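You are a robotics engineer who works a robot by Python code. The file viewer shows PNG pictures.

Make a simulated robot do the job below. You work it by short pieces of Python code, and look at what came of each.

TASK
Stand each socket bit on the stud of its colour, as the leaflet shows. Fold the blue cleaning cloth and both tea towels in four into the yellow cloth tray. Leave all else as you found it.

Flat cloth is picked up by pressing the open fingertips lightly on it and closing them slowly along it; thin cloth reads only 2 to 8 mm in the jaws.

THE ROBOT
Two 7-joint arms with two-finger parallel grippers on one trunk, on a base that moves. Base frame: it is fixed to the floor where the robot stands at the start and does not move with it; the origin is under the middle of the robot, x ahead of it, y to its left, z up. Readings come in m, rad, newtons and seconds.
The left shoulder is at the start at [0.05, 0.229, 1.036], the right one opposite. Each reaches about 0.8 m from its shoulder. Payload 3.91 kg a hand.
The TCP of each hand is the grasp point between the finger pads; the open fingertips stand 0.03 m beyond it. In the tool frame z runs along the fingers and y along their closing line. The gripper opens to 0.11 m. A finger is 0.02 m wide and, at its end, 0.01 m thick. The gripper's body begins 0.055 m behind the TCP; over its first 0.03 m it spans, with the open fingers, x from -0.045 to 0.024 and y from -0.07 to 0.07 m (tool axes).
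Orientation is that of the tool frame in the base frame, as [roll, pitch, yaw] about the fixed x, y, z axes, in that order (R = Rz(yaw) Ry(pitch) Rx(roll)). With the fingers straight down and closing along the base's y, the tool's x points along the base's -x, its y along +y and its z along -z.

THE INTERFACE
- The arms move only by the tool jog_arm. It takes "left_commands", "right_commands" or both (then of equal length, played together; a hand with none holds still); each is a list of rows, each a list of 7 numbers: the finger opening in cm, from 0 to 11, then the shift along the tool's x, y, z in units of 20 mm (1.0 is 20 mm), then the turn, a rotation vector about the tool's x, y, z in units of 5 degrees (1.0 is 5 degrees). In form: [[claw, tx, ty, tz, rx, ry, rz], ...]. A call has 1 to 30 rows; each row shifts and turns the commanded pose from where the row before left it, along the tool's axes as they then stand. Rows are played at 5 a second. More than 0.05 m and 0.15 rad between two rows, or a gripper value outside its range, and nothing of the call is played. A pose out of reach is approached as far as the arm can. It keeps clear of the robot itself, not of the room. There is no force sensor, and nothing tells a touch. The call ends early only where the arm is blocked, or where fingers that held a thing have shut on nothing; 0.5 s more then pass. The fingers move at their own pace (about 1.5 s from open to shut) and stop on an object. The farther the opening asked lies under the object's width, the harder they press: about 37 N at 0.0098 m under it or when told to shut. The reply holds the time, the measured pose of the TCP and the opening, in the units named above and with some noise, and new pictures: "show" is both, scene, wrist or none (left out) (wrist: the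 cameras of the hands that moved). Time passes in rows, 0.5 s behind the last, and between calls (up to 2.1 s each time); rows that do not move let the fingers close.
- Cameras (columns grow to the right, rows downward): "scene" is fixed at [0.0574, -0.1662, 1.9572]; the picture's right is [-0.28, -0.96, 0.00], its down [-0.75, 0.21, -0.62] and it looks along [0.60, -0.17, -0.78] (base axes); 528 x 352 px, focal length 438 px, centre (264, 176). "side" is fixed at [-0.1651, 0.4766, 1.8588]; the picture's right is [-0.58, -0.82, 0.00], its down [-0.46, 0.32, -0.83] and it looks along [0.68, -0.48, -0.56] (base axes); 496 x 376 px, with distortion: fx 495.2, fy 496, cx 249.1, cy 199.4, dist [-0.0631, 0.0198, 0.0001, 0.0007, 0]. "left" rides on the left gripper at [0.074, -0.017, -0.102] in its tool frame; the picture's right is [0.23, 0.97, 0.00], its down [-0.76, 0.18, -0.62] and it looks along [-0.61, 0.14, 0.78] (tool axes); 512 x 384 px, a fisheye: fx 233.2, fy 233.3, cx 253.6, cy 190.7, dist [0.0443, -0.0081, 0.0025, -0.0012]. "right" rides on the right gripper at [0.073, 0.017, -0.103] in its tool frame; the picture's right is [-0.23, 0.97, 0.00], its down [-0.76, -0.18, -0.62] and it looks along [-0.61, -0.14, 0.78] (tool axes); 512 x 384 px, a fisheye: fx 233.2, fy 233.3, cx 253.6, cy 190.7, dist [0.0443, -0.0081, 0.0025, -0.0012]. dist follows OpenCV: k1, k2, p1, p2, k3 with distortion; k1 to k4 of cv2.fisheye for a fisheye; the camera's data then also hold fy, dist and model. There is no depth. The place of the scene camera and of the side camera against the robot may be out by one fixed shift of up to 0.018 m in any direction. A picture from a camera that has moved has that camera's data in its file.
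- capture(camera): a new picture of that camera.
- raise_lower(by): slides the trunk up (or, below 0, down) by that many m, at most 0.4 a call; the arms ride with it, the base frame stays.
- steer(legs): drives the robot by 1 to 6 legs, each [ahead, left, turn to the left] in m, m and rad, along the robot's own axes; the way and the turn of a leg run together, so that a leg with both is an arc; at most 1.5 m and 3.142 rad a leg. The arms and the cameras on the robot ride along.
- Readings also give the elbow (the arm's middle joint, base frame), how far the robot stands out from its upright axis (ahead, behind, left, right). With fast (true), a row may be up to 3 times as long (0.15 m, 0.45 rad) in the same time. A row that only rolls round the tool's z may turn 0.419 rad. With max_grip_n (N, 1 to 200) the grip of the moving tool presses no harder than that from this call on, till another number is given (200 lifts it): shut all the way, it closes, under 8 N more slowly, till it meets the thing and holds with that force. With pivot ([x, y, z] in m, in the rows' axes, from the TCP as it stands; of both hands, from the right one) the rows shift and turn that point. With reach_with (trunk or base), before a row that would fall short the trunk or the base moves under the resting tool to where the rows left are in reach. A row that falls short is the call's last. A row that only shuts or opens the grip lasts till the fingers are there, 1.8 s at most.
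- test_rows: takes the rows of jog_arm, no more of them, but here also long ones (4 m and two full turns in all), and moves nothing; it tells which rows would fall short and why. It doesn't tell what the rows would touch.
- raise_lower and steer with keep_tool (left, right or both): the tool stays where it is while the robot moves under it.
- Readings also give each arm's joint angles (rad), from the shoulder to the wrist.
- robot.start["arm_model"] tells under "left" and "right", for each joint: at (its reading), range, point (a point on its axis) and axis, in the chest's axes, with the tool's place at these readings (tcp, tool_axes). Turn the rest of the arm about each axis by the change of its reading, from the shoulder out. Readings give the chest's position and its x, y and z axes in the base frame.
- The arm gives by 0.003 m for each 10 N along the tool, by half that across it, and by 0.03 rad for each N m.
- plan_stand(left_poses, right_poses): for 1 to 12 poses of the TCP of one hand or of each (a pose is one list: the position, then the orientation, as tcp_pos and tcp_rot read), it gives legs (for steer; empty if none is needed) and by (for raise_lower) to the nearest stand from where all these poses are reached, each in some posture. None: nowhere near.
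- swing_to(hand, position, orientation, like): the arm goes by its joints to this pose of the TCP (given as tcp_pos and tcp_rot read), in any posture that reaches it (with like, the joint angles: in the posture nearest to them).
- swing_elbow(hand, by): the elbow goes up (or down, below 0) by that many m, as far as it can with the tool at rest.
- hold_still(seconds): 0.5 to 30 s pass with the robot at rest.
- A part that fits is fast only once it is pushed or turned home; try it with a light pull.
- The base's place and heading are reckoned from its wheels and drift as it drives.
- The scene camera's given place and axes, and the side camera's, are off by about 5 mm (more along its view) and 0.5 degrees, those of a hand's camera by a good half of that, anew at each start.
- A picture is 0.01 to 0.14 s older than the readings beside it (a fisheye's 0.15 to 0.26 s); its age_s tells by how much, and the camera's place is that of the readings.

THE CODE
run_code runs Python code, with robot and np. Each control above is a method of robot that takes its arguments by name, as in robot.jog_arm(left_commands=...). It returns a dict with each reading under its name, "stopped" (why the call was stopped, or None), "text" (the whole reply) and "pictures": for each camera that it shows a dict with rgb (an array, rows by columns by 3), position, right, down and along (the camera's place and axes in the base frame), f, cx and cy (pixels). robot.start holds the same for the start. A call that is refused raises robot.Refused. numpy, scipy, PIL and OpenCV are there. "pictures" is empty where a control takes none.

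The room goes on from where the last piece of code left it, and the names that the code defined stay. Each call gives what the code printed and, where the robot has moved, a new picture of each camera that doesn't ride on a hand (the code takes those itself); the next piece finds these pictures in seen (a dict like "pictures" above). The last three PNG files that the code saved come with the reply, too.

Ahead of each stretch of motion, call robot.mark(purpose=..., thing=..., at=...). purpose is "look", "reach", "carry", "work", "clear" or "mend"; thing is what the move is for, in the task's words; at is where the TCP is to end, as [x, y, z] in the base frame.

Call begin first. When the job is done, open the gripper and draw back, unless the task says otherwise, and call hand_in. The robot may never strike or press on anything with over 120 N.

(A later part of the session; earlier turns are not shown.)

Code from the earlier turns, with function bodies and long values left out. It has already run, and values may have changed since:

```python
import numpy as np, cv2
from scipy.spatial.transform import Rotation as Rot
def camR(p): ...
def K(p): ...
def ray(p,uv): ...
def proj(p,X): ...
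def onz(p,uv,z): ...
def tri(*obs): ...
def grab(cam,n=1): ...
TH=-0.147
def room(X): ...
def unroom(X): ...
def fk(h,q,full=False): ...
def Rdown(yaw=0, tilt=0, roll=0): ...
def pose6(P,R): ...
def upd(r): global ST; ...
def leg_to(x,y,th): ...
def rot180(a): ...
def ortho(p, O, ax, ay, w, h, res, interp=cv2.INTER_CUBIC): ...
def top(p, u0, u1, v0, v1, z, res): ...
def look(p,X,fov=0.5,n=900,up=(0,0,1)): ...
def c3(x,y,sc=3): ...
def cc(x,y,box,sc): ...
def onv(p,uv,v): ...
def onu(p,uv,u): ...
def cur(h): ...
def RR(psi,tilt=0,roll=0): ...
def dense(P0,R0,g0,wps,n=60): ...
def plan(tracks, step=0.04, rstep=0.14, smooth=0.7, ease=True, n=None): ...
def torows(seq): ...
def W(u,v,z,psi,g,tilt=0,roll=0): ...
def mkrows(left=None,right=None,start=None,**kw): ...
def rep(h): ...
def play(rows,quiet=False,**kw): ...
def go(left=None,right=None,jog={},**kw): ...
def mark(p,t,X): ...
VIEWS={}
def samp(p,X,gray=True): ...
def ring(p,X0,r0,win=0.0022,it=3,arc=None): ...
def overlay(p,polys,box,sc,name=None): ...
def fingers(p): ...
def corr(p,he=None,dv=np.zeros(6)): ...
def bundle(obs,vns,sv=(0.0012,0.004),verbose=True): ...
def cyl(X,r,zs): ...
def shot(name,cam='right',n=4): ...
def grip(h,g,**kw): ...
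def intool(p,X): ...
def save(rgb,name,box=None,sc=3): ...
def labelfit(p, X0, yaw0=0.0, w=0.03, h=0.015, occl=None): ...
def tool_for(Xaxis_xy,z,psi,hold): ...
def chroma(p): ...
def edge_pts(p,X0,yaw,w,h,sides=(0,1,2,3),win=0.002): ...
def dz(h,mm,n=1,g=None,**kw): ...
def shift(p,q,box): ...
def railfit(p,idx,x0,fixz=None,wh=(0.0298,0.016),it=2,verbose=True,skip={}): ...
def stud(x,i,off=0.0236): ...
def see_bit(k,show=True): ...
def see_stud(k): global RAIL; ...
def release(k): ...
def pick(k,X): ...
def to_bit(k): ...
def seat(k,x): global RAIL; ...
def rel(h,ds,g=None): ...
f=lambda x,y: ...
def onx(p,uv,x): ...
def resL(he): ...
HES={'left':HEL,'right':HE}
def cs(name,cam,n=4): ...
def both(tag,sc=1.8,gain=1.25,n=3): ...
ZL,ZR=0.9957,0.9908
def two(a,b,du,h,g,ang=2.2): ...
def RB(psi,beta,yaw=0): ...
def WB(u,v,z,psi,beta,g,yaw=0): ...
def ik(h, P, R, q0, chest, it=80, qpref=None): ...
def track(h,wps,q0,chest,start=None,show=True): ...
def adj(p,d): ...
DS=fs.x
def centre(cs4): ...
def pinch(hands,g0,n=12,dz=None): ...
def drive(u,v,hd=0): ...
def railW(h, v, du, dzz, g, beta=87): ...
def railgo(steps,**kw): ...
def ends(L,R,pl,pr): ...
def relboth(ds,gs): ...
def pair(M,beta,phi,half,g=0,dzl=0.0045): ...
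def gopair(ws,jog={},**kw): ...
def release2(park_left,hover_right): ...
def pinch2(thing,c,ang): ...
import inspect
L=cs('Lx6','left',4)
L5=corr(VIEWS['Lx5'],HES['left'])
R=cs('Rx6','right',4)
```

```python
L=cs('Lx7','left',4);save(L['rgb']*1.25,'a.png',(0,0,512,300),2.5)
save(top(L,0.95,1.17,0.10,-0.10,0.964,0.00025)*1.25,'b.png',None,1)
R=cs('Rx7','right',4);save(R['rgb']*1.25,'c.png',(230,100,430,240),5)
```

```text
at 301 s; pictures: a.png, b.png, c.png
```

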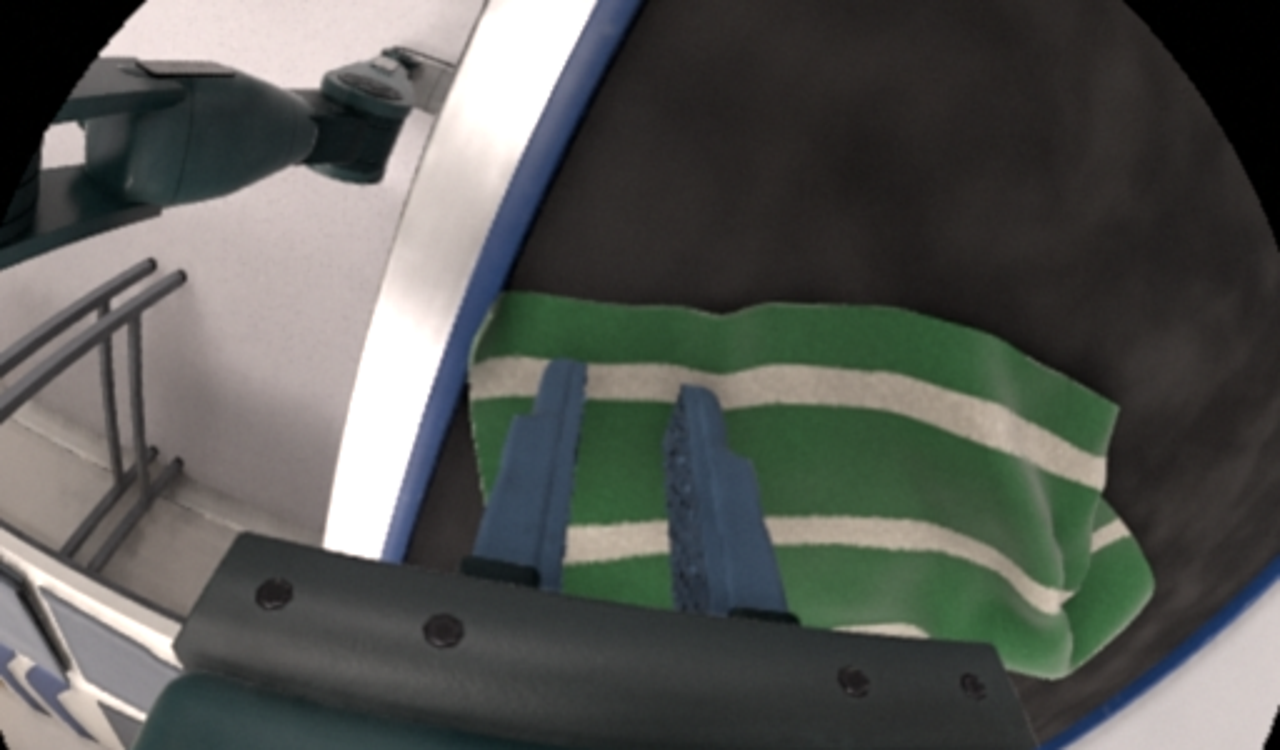

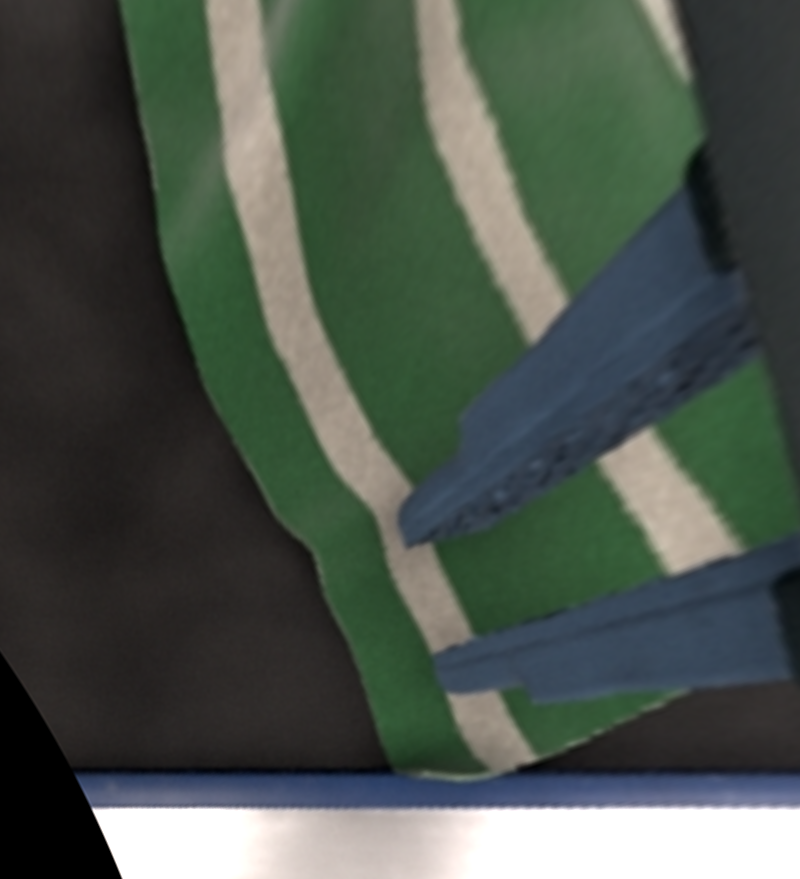

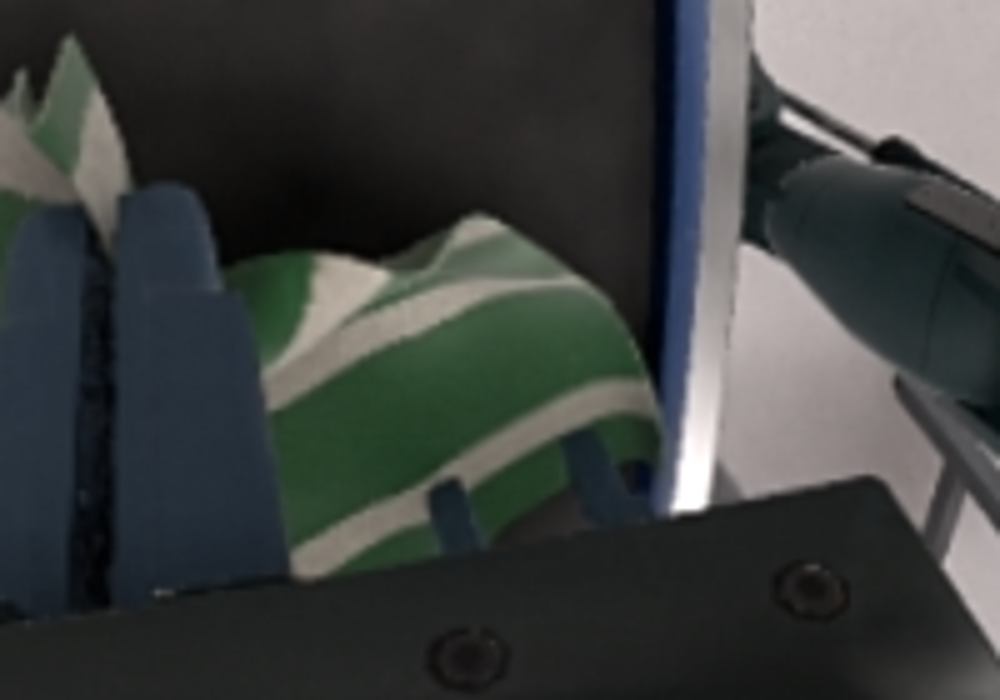

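```python
def pose_avg(h,n=6):
    Ps=[];Es=[]
    for i in range(n):
        p=shot('tmp',h,1);Ps.append(room(p['tcp'][0]))
        Rr=Rot.from_euler('z',-TH).as_matrix()@p['tcp'][1]@np.diag([-1.,1,-1]);Es.append(Rot.from_matrix(Rr).as_euler('xyz',degrees=True))
    return np.mean(Ps,0),np.mean(Es,0),np.std(Es,0)
print(pose_avg('left'))
go(left=[W(1.018,-0.008,ZL-0.004,284,0.038)],step=0.011)
print(pose_avg('left'))
```

```text
(array([ 1.0191, -0.0068,  1.0106]), array([  0.0251,  -0.5131, -75.878 ]), array([0., 0., 0.]))
left [ 1.0165 -0.008   0.9948] psi -75.9 tilt -0.11 roll -0.09 gap 0.0379 q [2.208, -0.323, -2.478, 1.66, -0.606, 0.651, 2.964] elb [0.93 0.16 1.41] chest z 1.2543
(array([ 1.0183, -0.0086,  0.9944]), array([ -0.0528,   0.0897, -75.8183]), array([0.003 , 0.0111, 0.0015]))
at 302 s; pictures: scene, side
```

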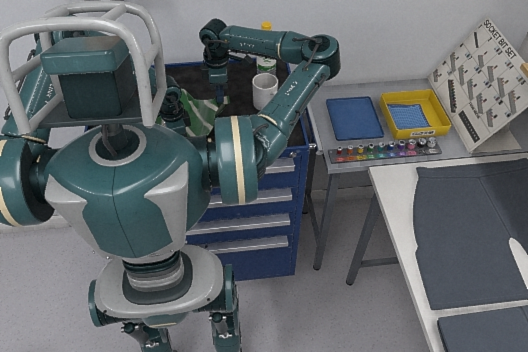

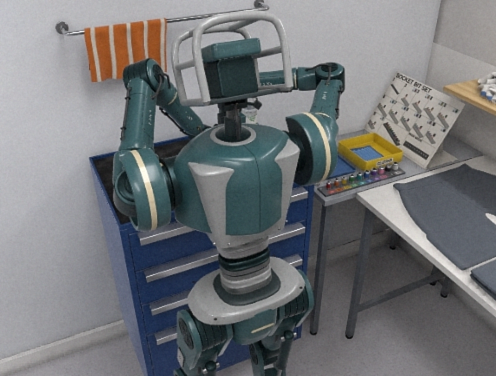

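```python
def close_to(hands,g0,g1,stepmm=3.4):
    n=max(1,int(round((g0-g1)*1000/stepmm)));gs=list(np.linspace(g0*100,g1*100,n+1)[1:])
    return play({h+'_commands':[[float(g),0,0,(0.002 if i%2 else -0.002),0,0,0] for i,g in enumerate(gs)] for h in hands})
close_to(['left'],0.038,0.024)
L=cs('Lx8','left',3);save(L['rgb']*1.25,'a.png',(150,80,400,260),5)
```

```text
left [ 1.0167 -0.0084  0.9947] psi -76.4 tilt -0.11 roll 0.21 gap 0.0216 q [2.211, -0.326, -2.478, 1.663, -0.609, 0.648, 2.962] elb [0.93 0.16 1.41] chest z 1.2541
at 304 s; pictures: scene, side, a.png
```

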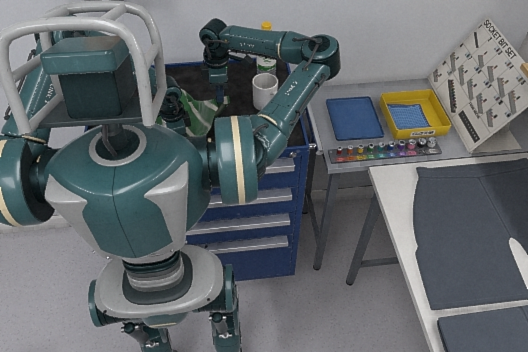

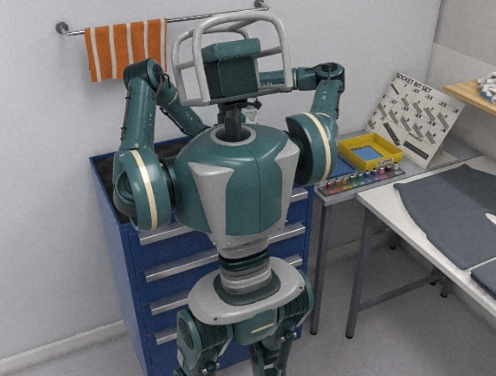

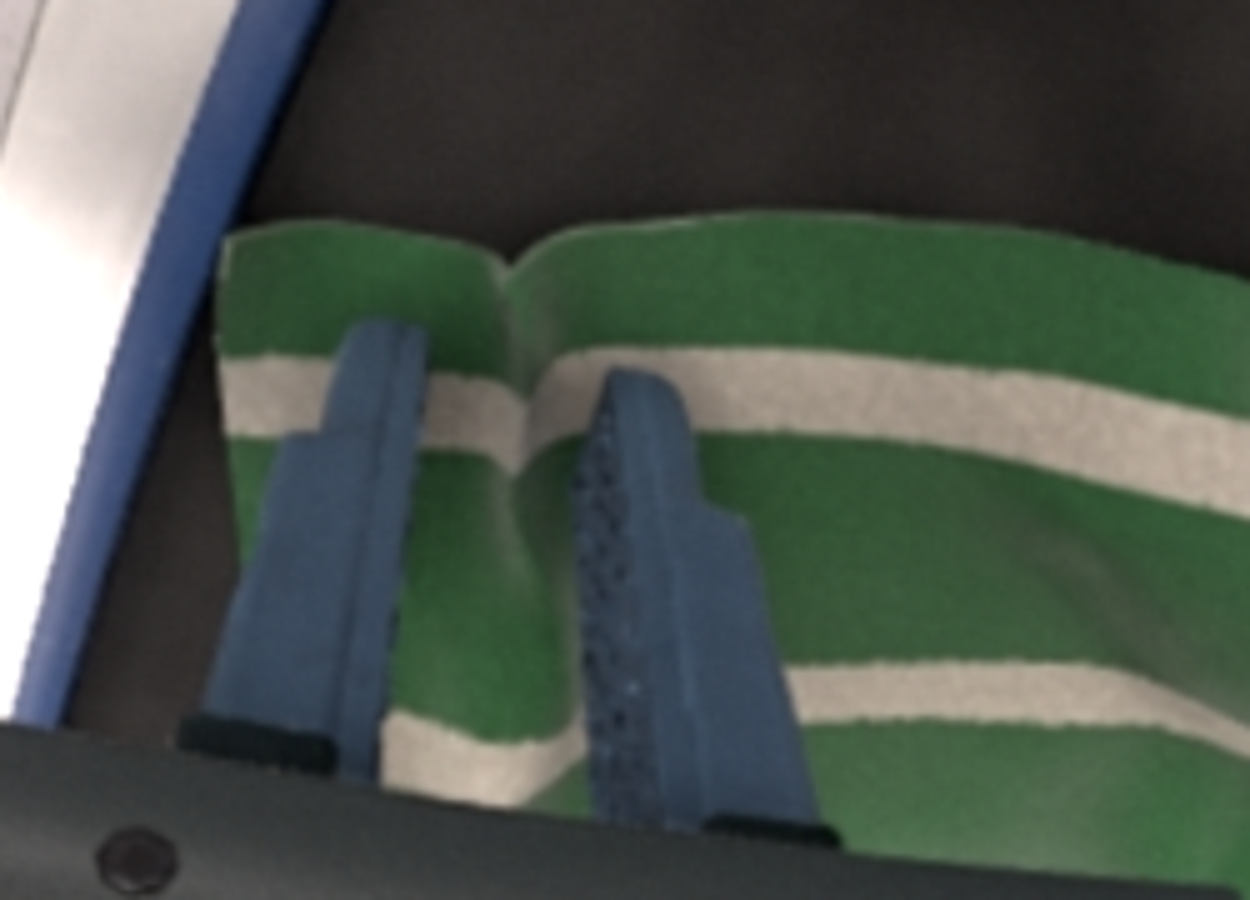

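```python
play({'left_commands':[[g,0,0,(0.002 if i%2 else -0.002),0,0,0] for i,g in enumerate([1.8,1.4,1.0,0,0])]})
L=cs('Lx9','left',3);save(L['rgb']*1.25,'a.png',(150,80,400,260),5)
```

```text
left [ 1.0169 -0.0083  0.9947] psi -76.4 tilt -0.40 roll 0.21 gap 0.0026 q [2.211, -0.33, -2.478, 1.658, -0.607, 0.654, 2.962] elb [0.93 0.16 1.41] chest z 1.2541
at 311 s; pictures: scene, side, a.png
```

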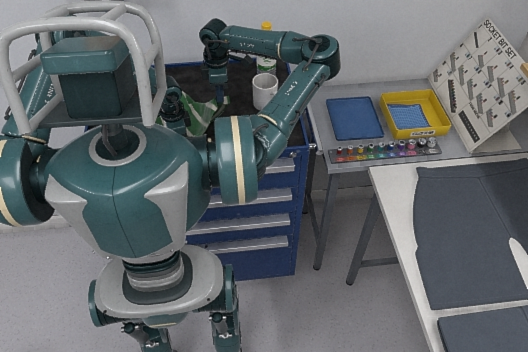

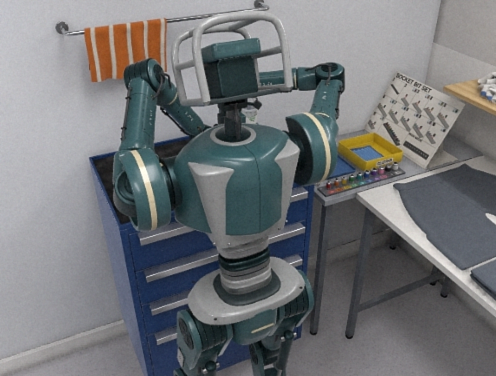

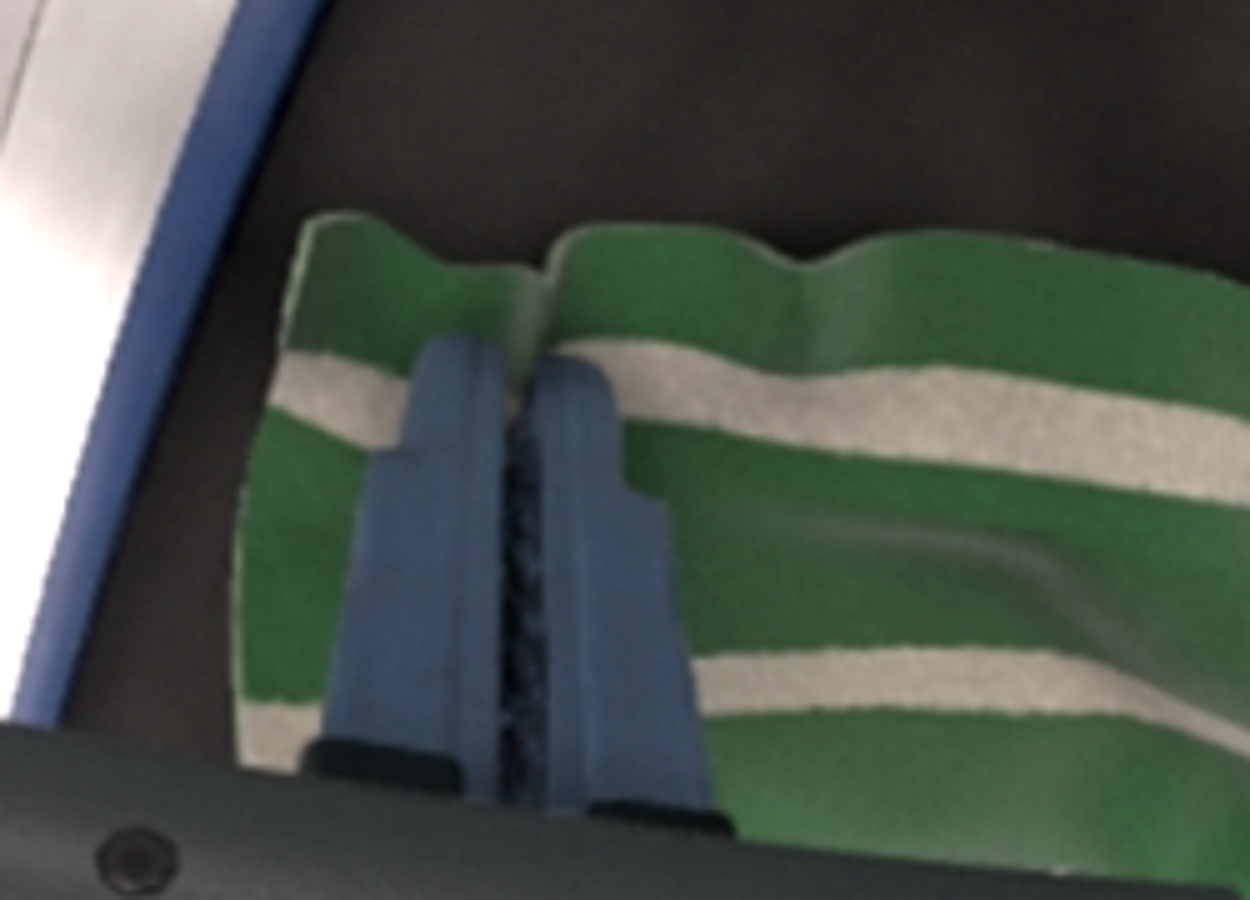

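```python
mark('mend','green tea towel',[1.09,0.04,1.30])
rows=mkrows(left=[W(1.024,0.0,1.04,282,0),W(1.06,0.06,1.14,276,0),W(1.09,0.125,1.235,271,0),W(1.09,0.143,1.292,270,0)],
            right=[W(1.095,-0.14,1.11,-270,0),W(1.095,-0.11,1.17,-270,0),W(1.09,-0.072,1.25,-270,0),W(1.09,-0.06,1.305,-270,0)],step=0.024)
print(len(rows['left_commands']));tx=robot.test_rows(**rows)['text'];print(tx)
if tx.startswith('every'): play(rows)
```

```text
16
every row is in reach
left [1.0899 0.1447 1.289 ] psi -89.8 tilt 0.40 roll -0.26 gap 0.0026 q [2.503, 0.309, -2.224, 1.464, -0.665, 1.485, 2.375] elb [0.87 0.35 1.49] chest z 1.2551
right [ 1.0907 -0.06    1.3053] psi 89.6 tilt 0.11 roll 0.09 gap 0.0022 q [2.217, 0.442, -1.733, 1.438, -1.009, 1.768, 2.588] elb [ 0.92 -0.3   1.43] chest z 1.2551
at 315 s; pictures: scene, side
```

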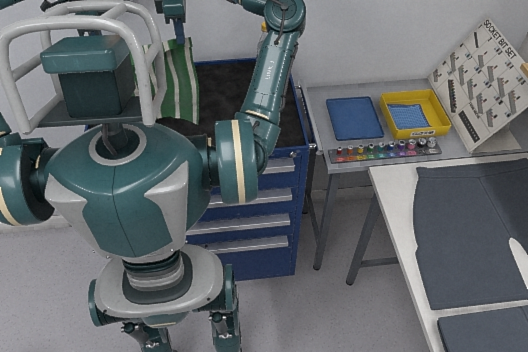

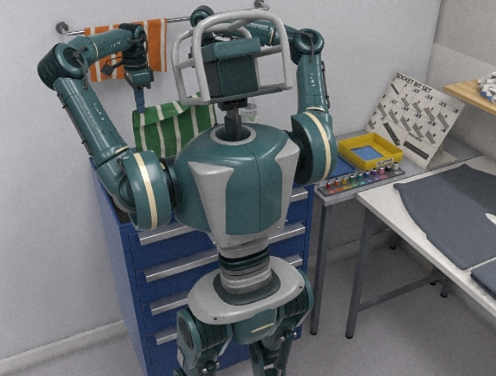

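```python
L,R=both('x10')
S=grab('scene',4);D=grab('side',4)
a=look(S,unroom([1.09,0.04,1.15]),0.5,700);b=look(D,unroom([1.09,0.04,1.15]),0.5,700)
save(np.hstack([a,b]),'c.png',None,1)
```

```text
at 316 s; pictures: a.png, b.png, c.png
```

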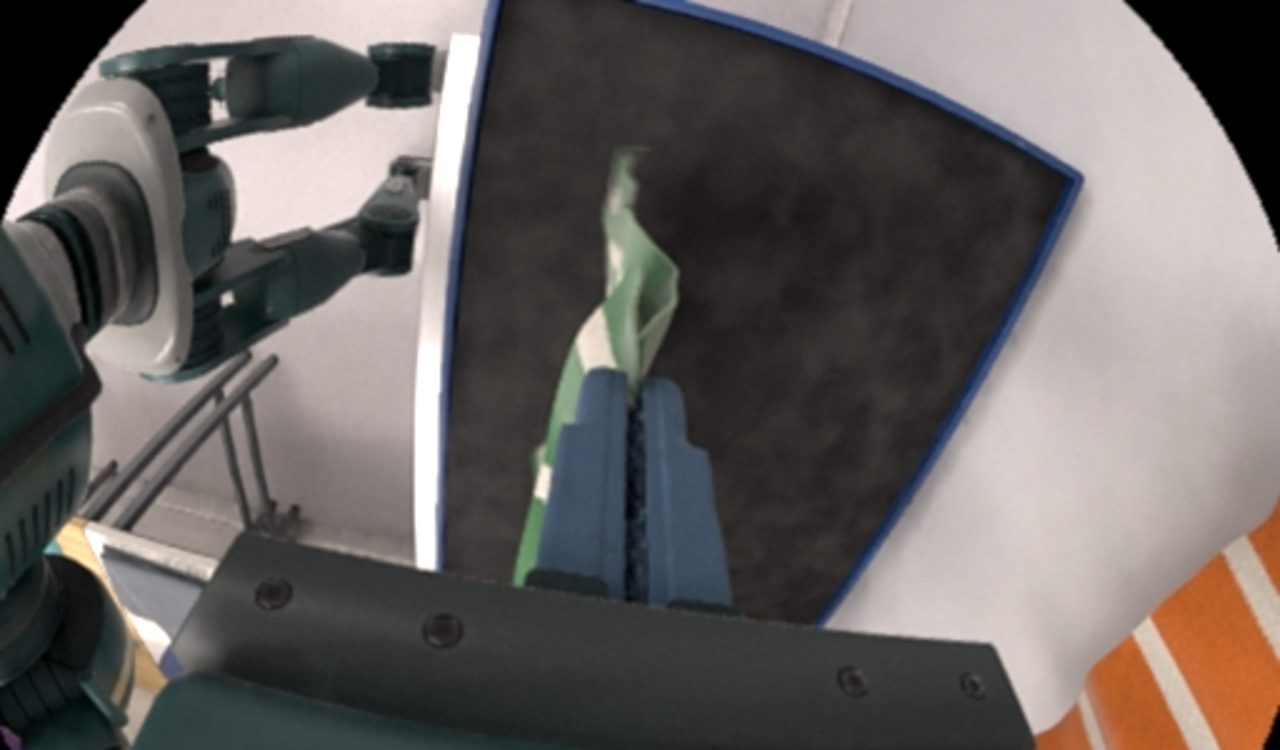

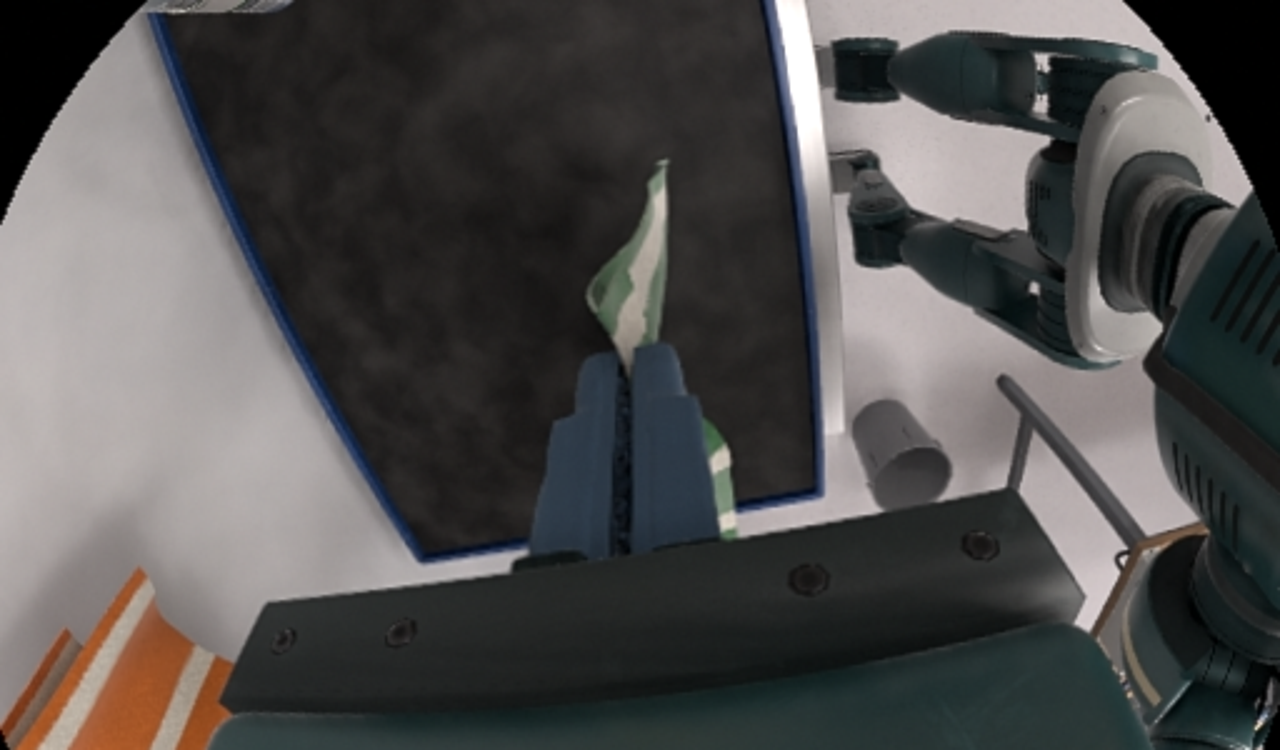

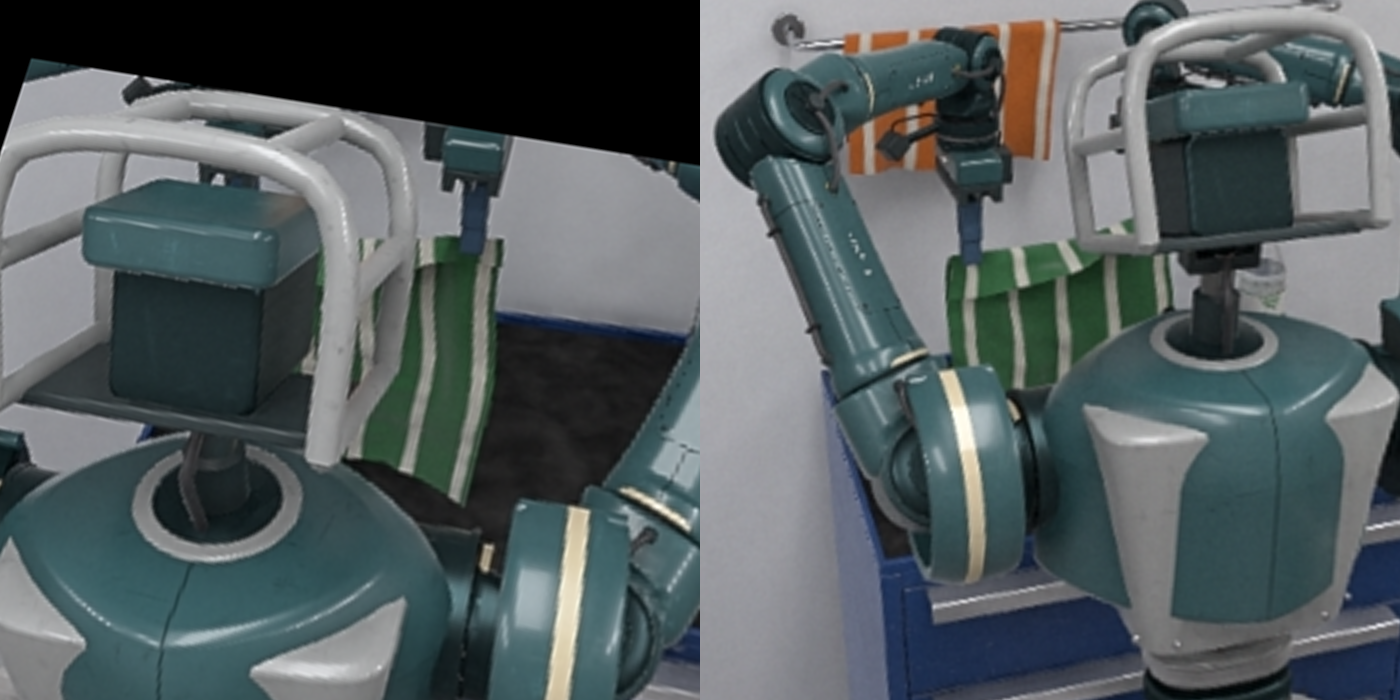

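```python
def front(p,u,v0,v1,z0,z1,res): return ortho(p,unroom([u,v0,z1]),unroom([0,-1,0]),np.array([0,0,-1.]),v0-v1,z1-z0,res)
Da=adj(D,DS)
a=front(S,1.085,0.25,-0.15,0.93,1.33,0.0005);b=front(Da,1.085,0.25,-0.15,0.93,1.33,0.0005)
save(np.hstack([a,b])*1.2,'c.png',None,1)
print('L corner',[room(onz(L,f(622,148),z)) for z in (0.97,1.0,1.03)])
print('R corner',[room(onz(R,f(663,160),z)) for z in (0.97,1.0,1.03)])
```

```text
L corner [array([1.074 , 0.1728, 0.97  ]), array([1.0741, 0.1764, 1.    ]), array([1.0742, 0.1799, 1.03  ])]
R corner [array([ 1.0686, -0.0701,  0.97  ]), array([ 1.0689, -0.0744,  1.    ]), array([ 1.0693, -0.0788,  1.03  ])]
at 316 s; pictures: c.png
```

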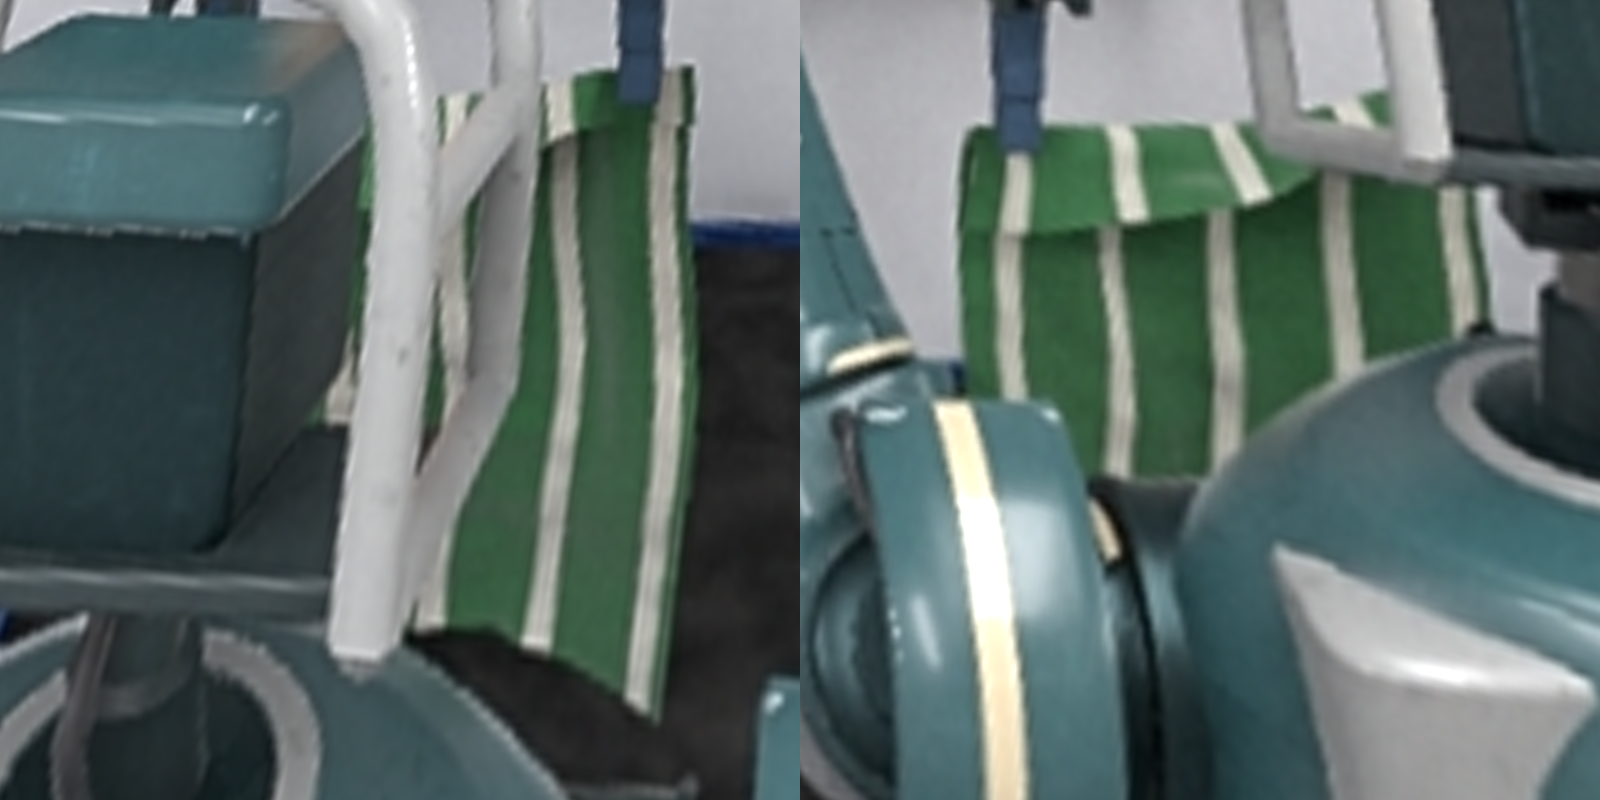

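```python
def TW(h,u,v,hh,beta=0,g=0,yaw=0):
    R_=RB(270 if h=='left' else -270,beta,yaw);T=unroom([u,v,(ZL if h=='left' else ZR)-0.031+hh]);return (T-0.031*R_[:,2],R_,g)
mark('work','green tea towel',[1.245,0.04,1.11])
ws=[(1.064,0.298),(1.07,0.28),(1.11,0.255),(1.232,0.137),(1.243,0.122)]
rows=mkrows(left=[TW('left',u,0.145,h-0.021) for u,h in ws],right=[TW('right',u,-0.061,h) for u,h in ws],step=0.017)
print(len(rows['left_commands']));tx=robot.test_rows(**rows)['text'];print(tx)
if tx.startswith('every'): play(rows)
```

```text
18
every row is in reach
left [1.2411 0.1458 1.0968] psi -90.2 tilt -0.11 roll -0.26 gap 0.0026 q [1.864, 0.115, -2.161, 0.848, -0.977, 1.386, 2.147] elb [0.98 0.29 1.33] chest z 1.2534
right [ 1.242  -0.0607  1.1126] psi 90.2 tilt -0.17 roll 0.09 gap 0.0022 q [1.785, 0.192, -1.873, 0.866, -1.244, 1.517, 2.208] elb [ 0.99 -0.22  1.31] chest z 1.2534
at 320 s; pictures: scene, side
```

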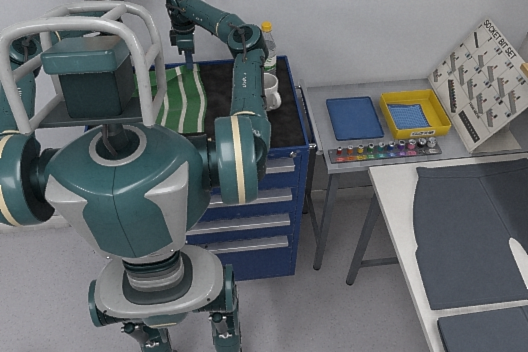

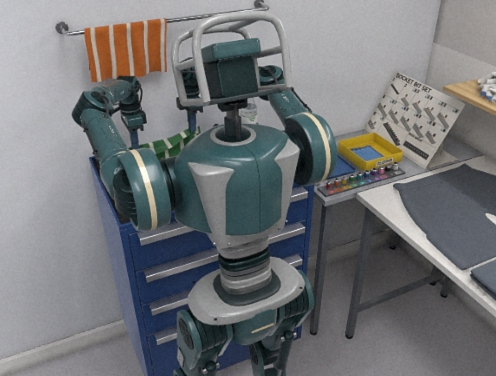

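```python
L,R=both('x11')
t=top(L,0.98,1.33,0.23,-0.15,0.964,0.0005);t2=top(R,0.98,1.33,0.23,-0.15,0.964,0.0005);save(np.hstack([t,t2])*1.25,'c.png',None,1)
```

```text
at 321 s; pictures: a.png, b.png, c.png
```

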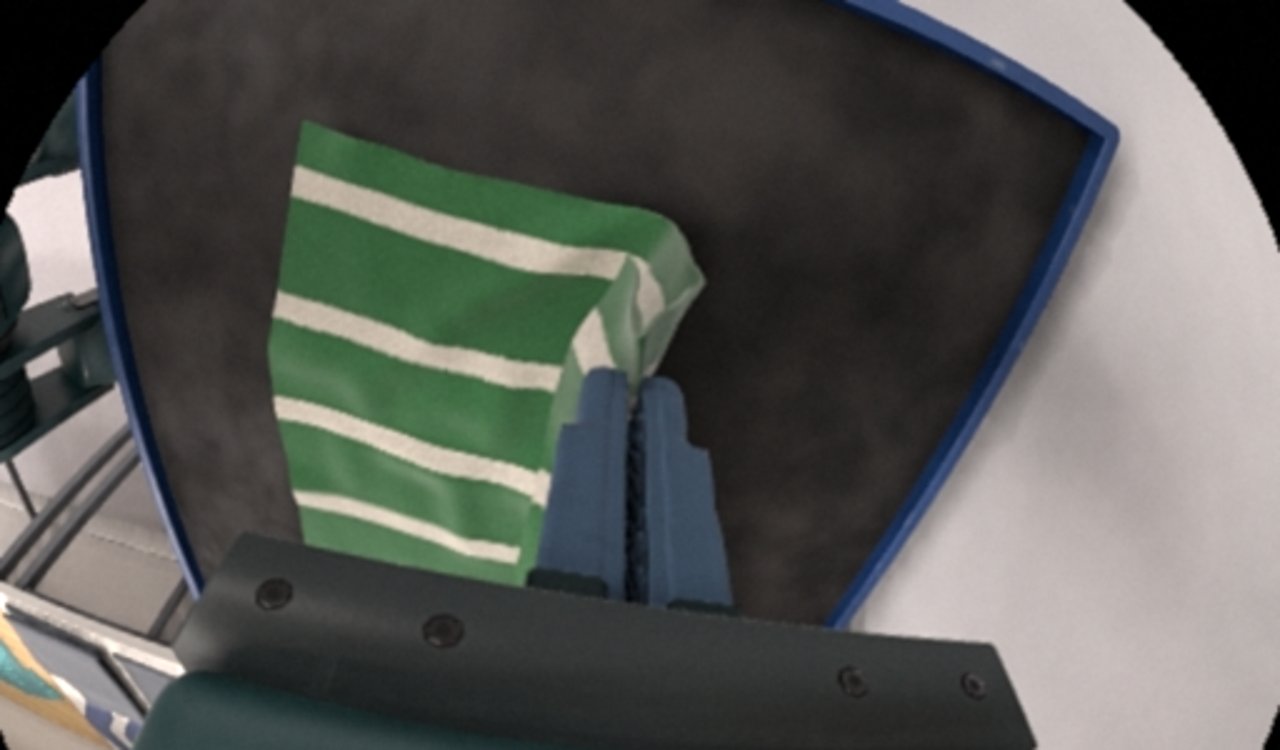

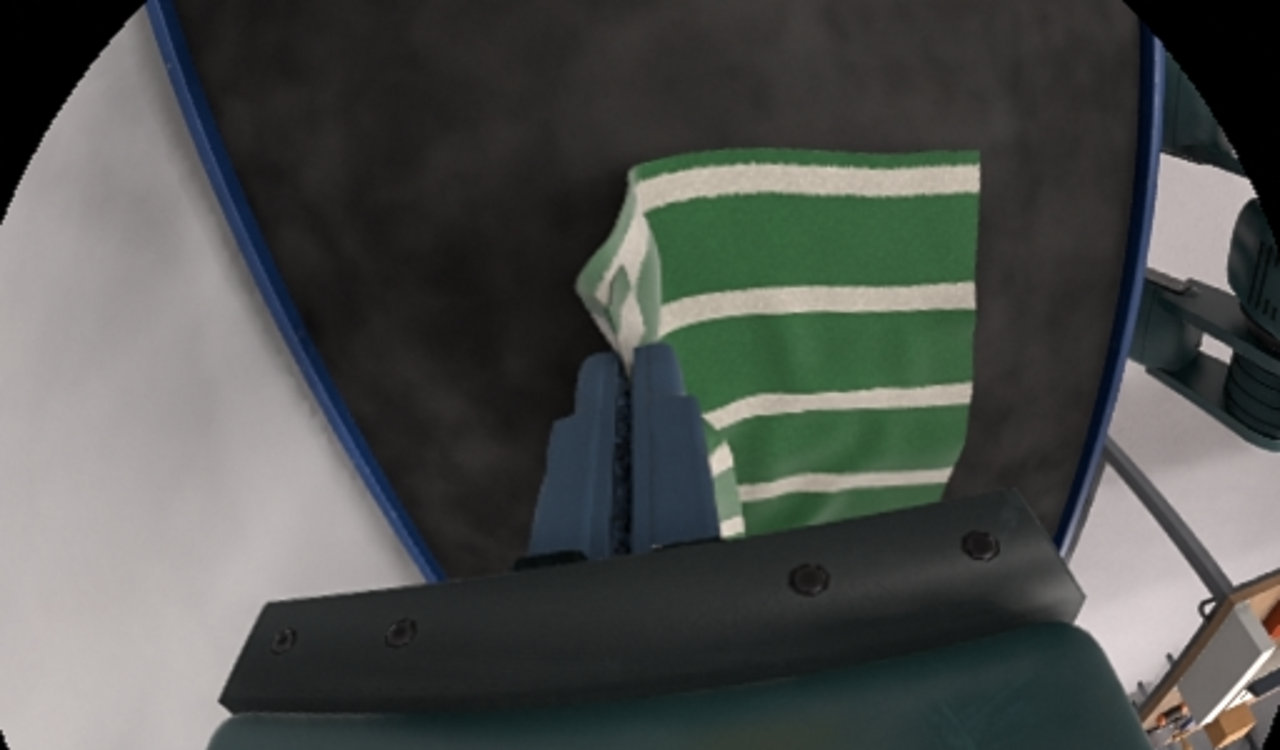

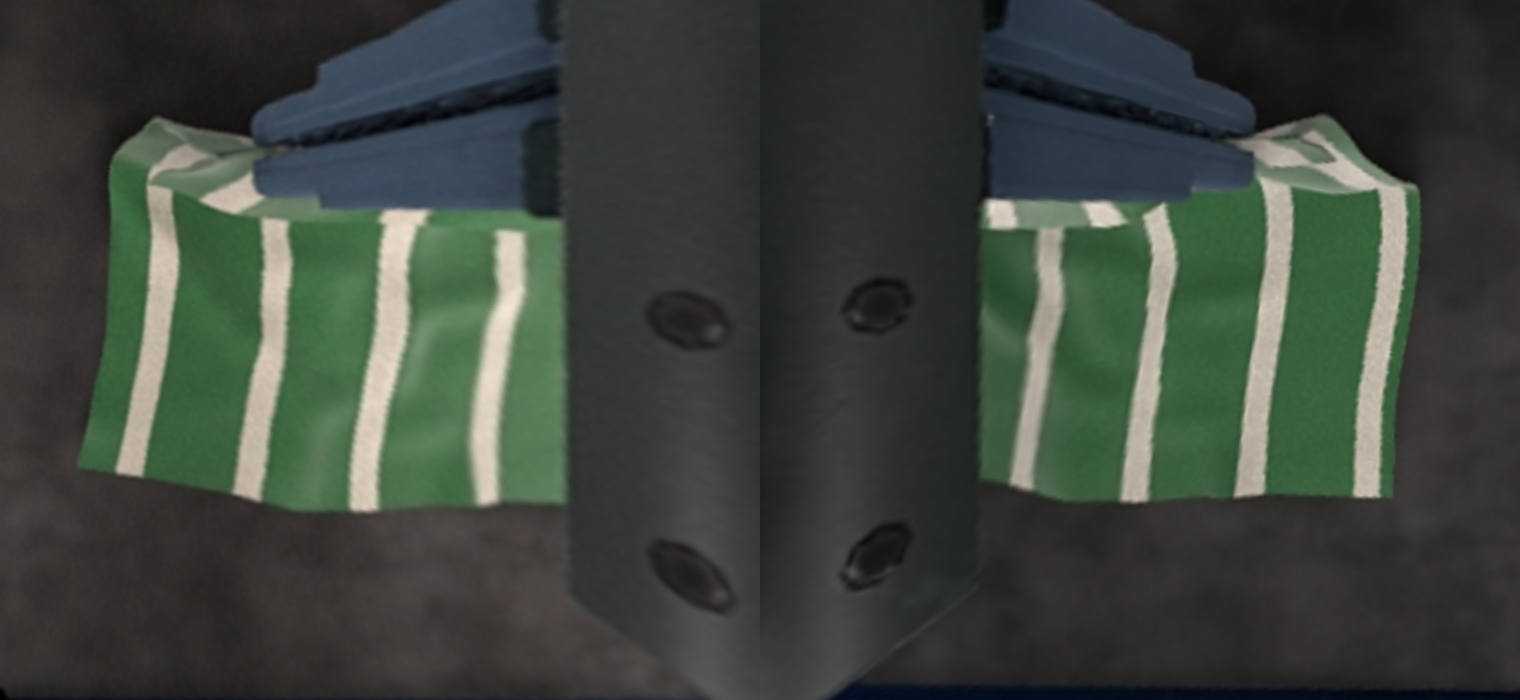

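```python
mark('work','green tea towel',[1.14,0.05,1.01])
wl=[(1.218,0.148,0.086,-6),(1.18,0.152,0.062,-14),(1.146,0.155,0.04,-20),(1.148,0.155,0.02,-14)]
wr=[(1.212,-0.058,0.104,-6),(1.162,-0.054,0.07,-14),(1.118,-0.051,0.036,-20),(1.117,-0.051,0.017,-14)]
rows=mkrows(left=[TW('left',*w) for w in wl],right=[TW('right',*w) for w in wr],step=0.013)
print(len(rows['left_commands']));tx=robot.test_rows(**rows)['text'];print(tx)
if tx.startswith('every'): play(rows)
```

```text
14
every row is in reach
left [1.1547 0.156  1.0151] psi -90.2 tilt -0.11 roll -14.30 gap 0.0024 q [1.787, 0.239, -2.185, 1.155, -0.948, 1.356, 2.264] elb [0.98 0.33 1.31] chest z 1.2548
right [ 1.1243 -0.0498  1.007 ] psi 90.0 tilt 0.17 roll 13.90 gap 0.0022 q [1.665, 0.351, -1.932, 1.333, -1.201, 1.419, 2.473] elb [ 0.99 -0.27  1.28] chest z 1.2548
at 324 s; pictures: scene, side
```

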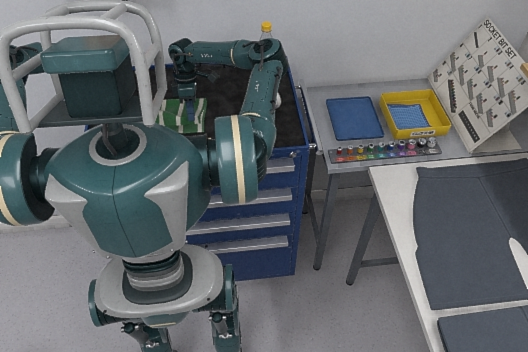

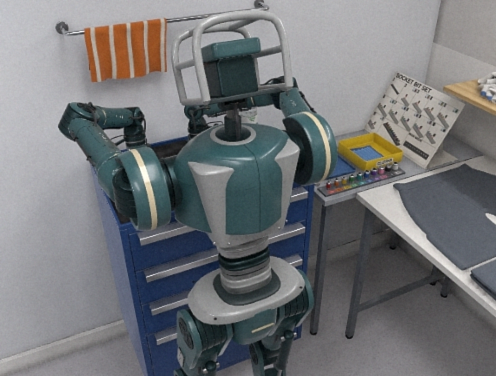

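```python
L,R=both('x12')
t=top(L,0.98,1.33,0.23,-0.15,0.965,0.0005);t2=top(R,0.98,1.33,0.23,-0.15,0.965,0.0005);save(np.hstack([t,t2])*1.25,'c.png',None,1)
```

```text
at 324 s; pictures: a.png, b.png, c.png
```

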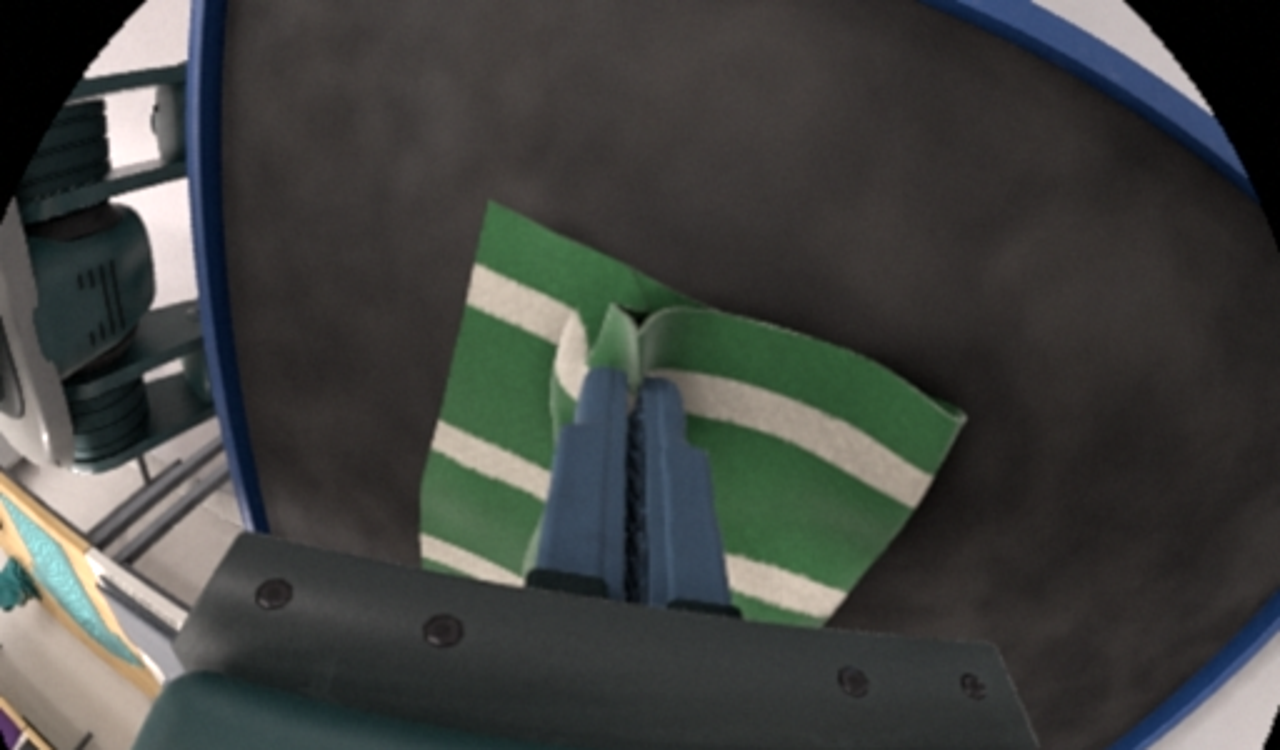

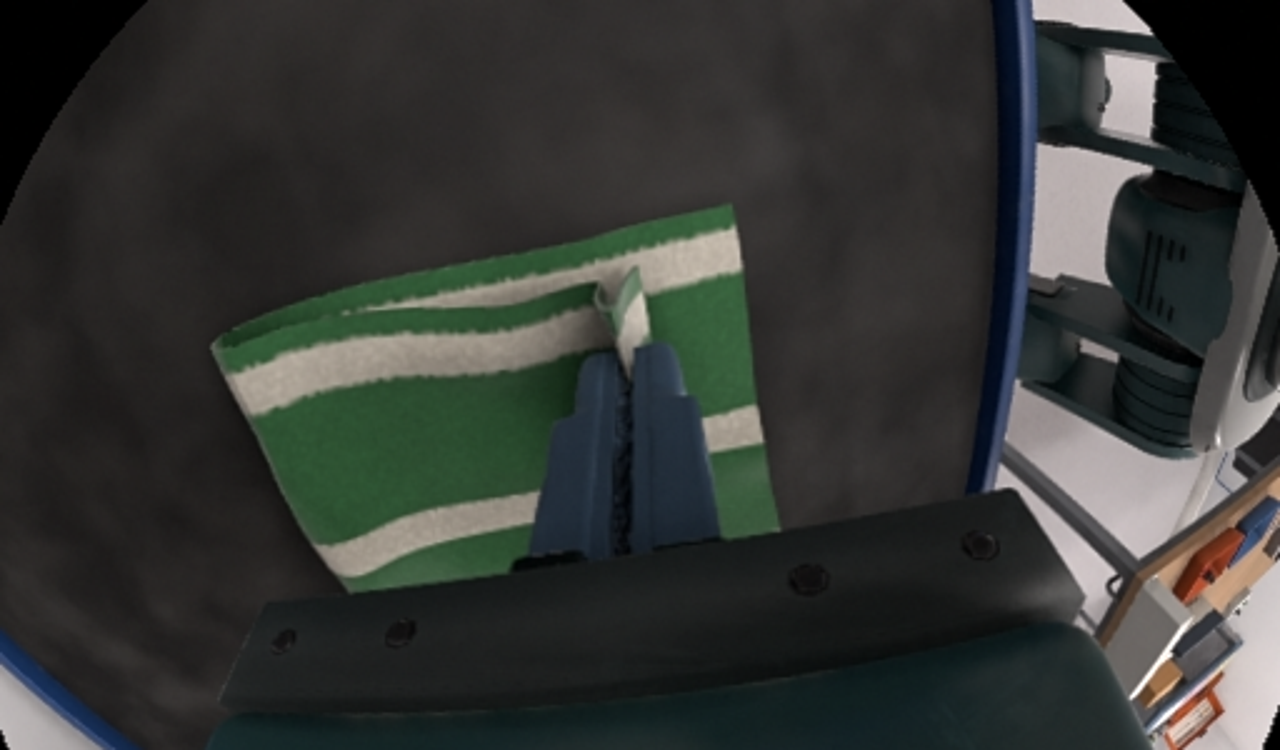

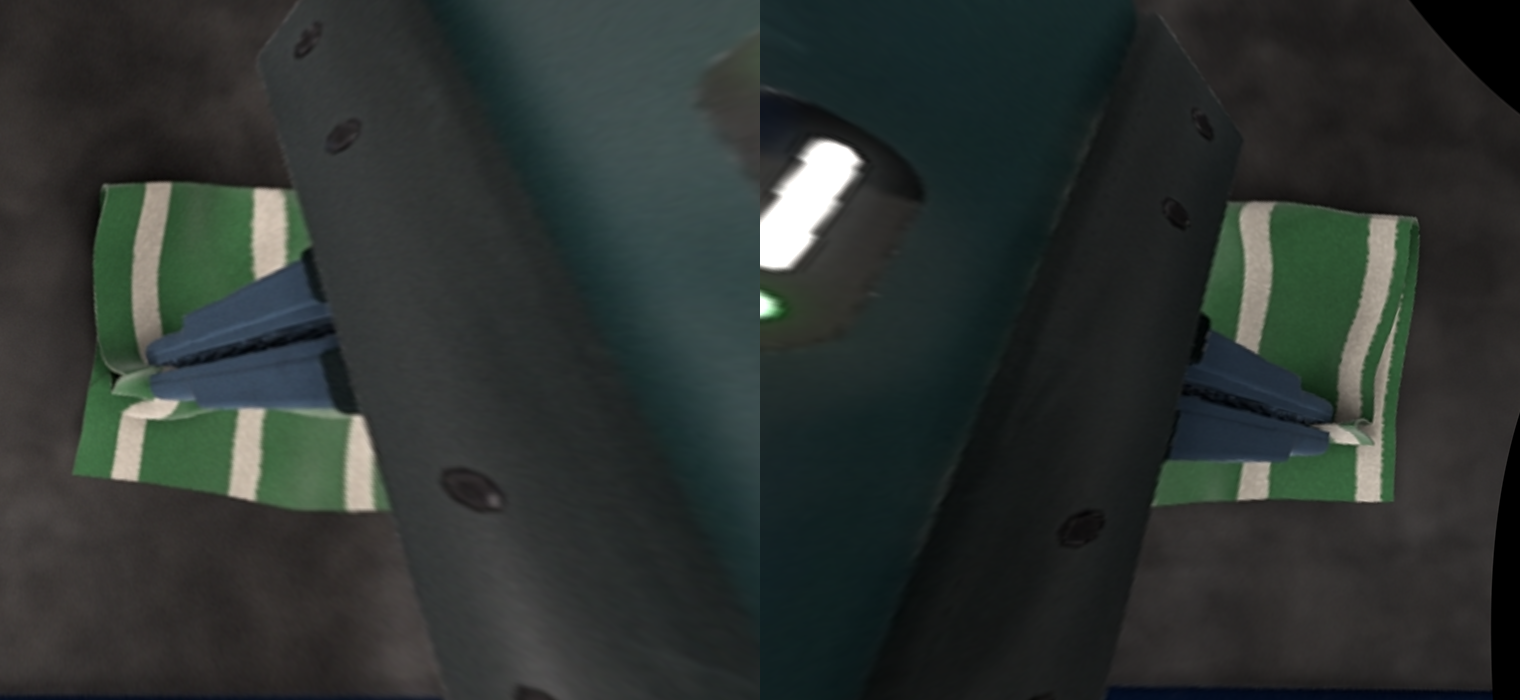

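```python
L=cs('Lx12','left',8)
save(L['rgb']*1.5,'a.png',(160,70,320,250),7)
S=grab('scene',6);save(look(S,unroom([1.14,0.0,0.98]),0.2,800)*1.3,'b.png',None,1)
```

```text
at 324 s; pictures: a.png, b.png
```

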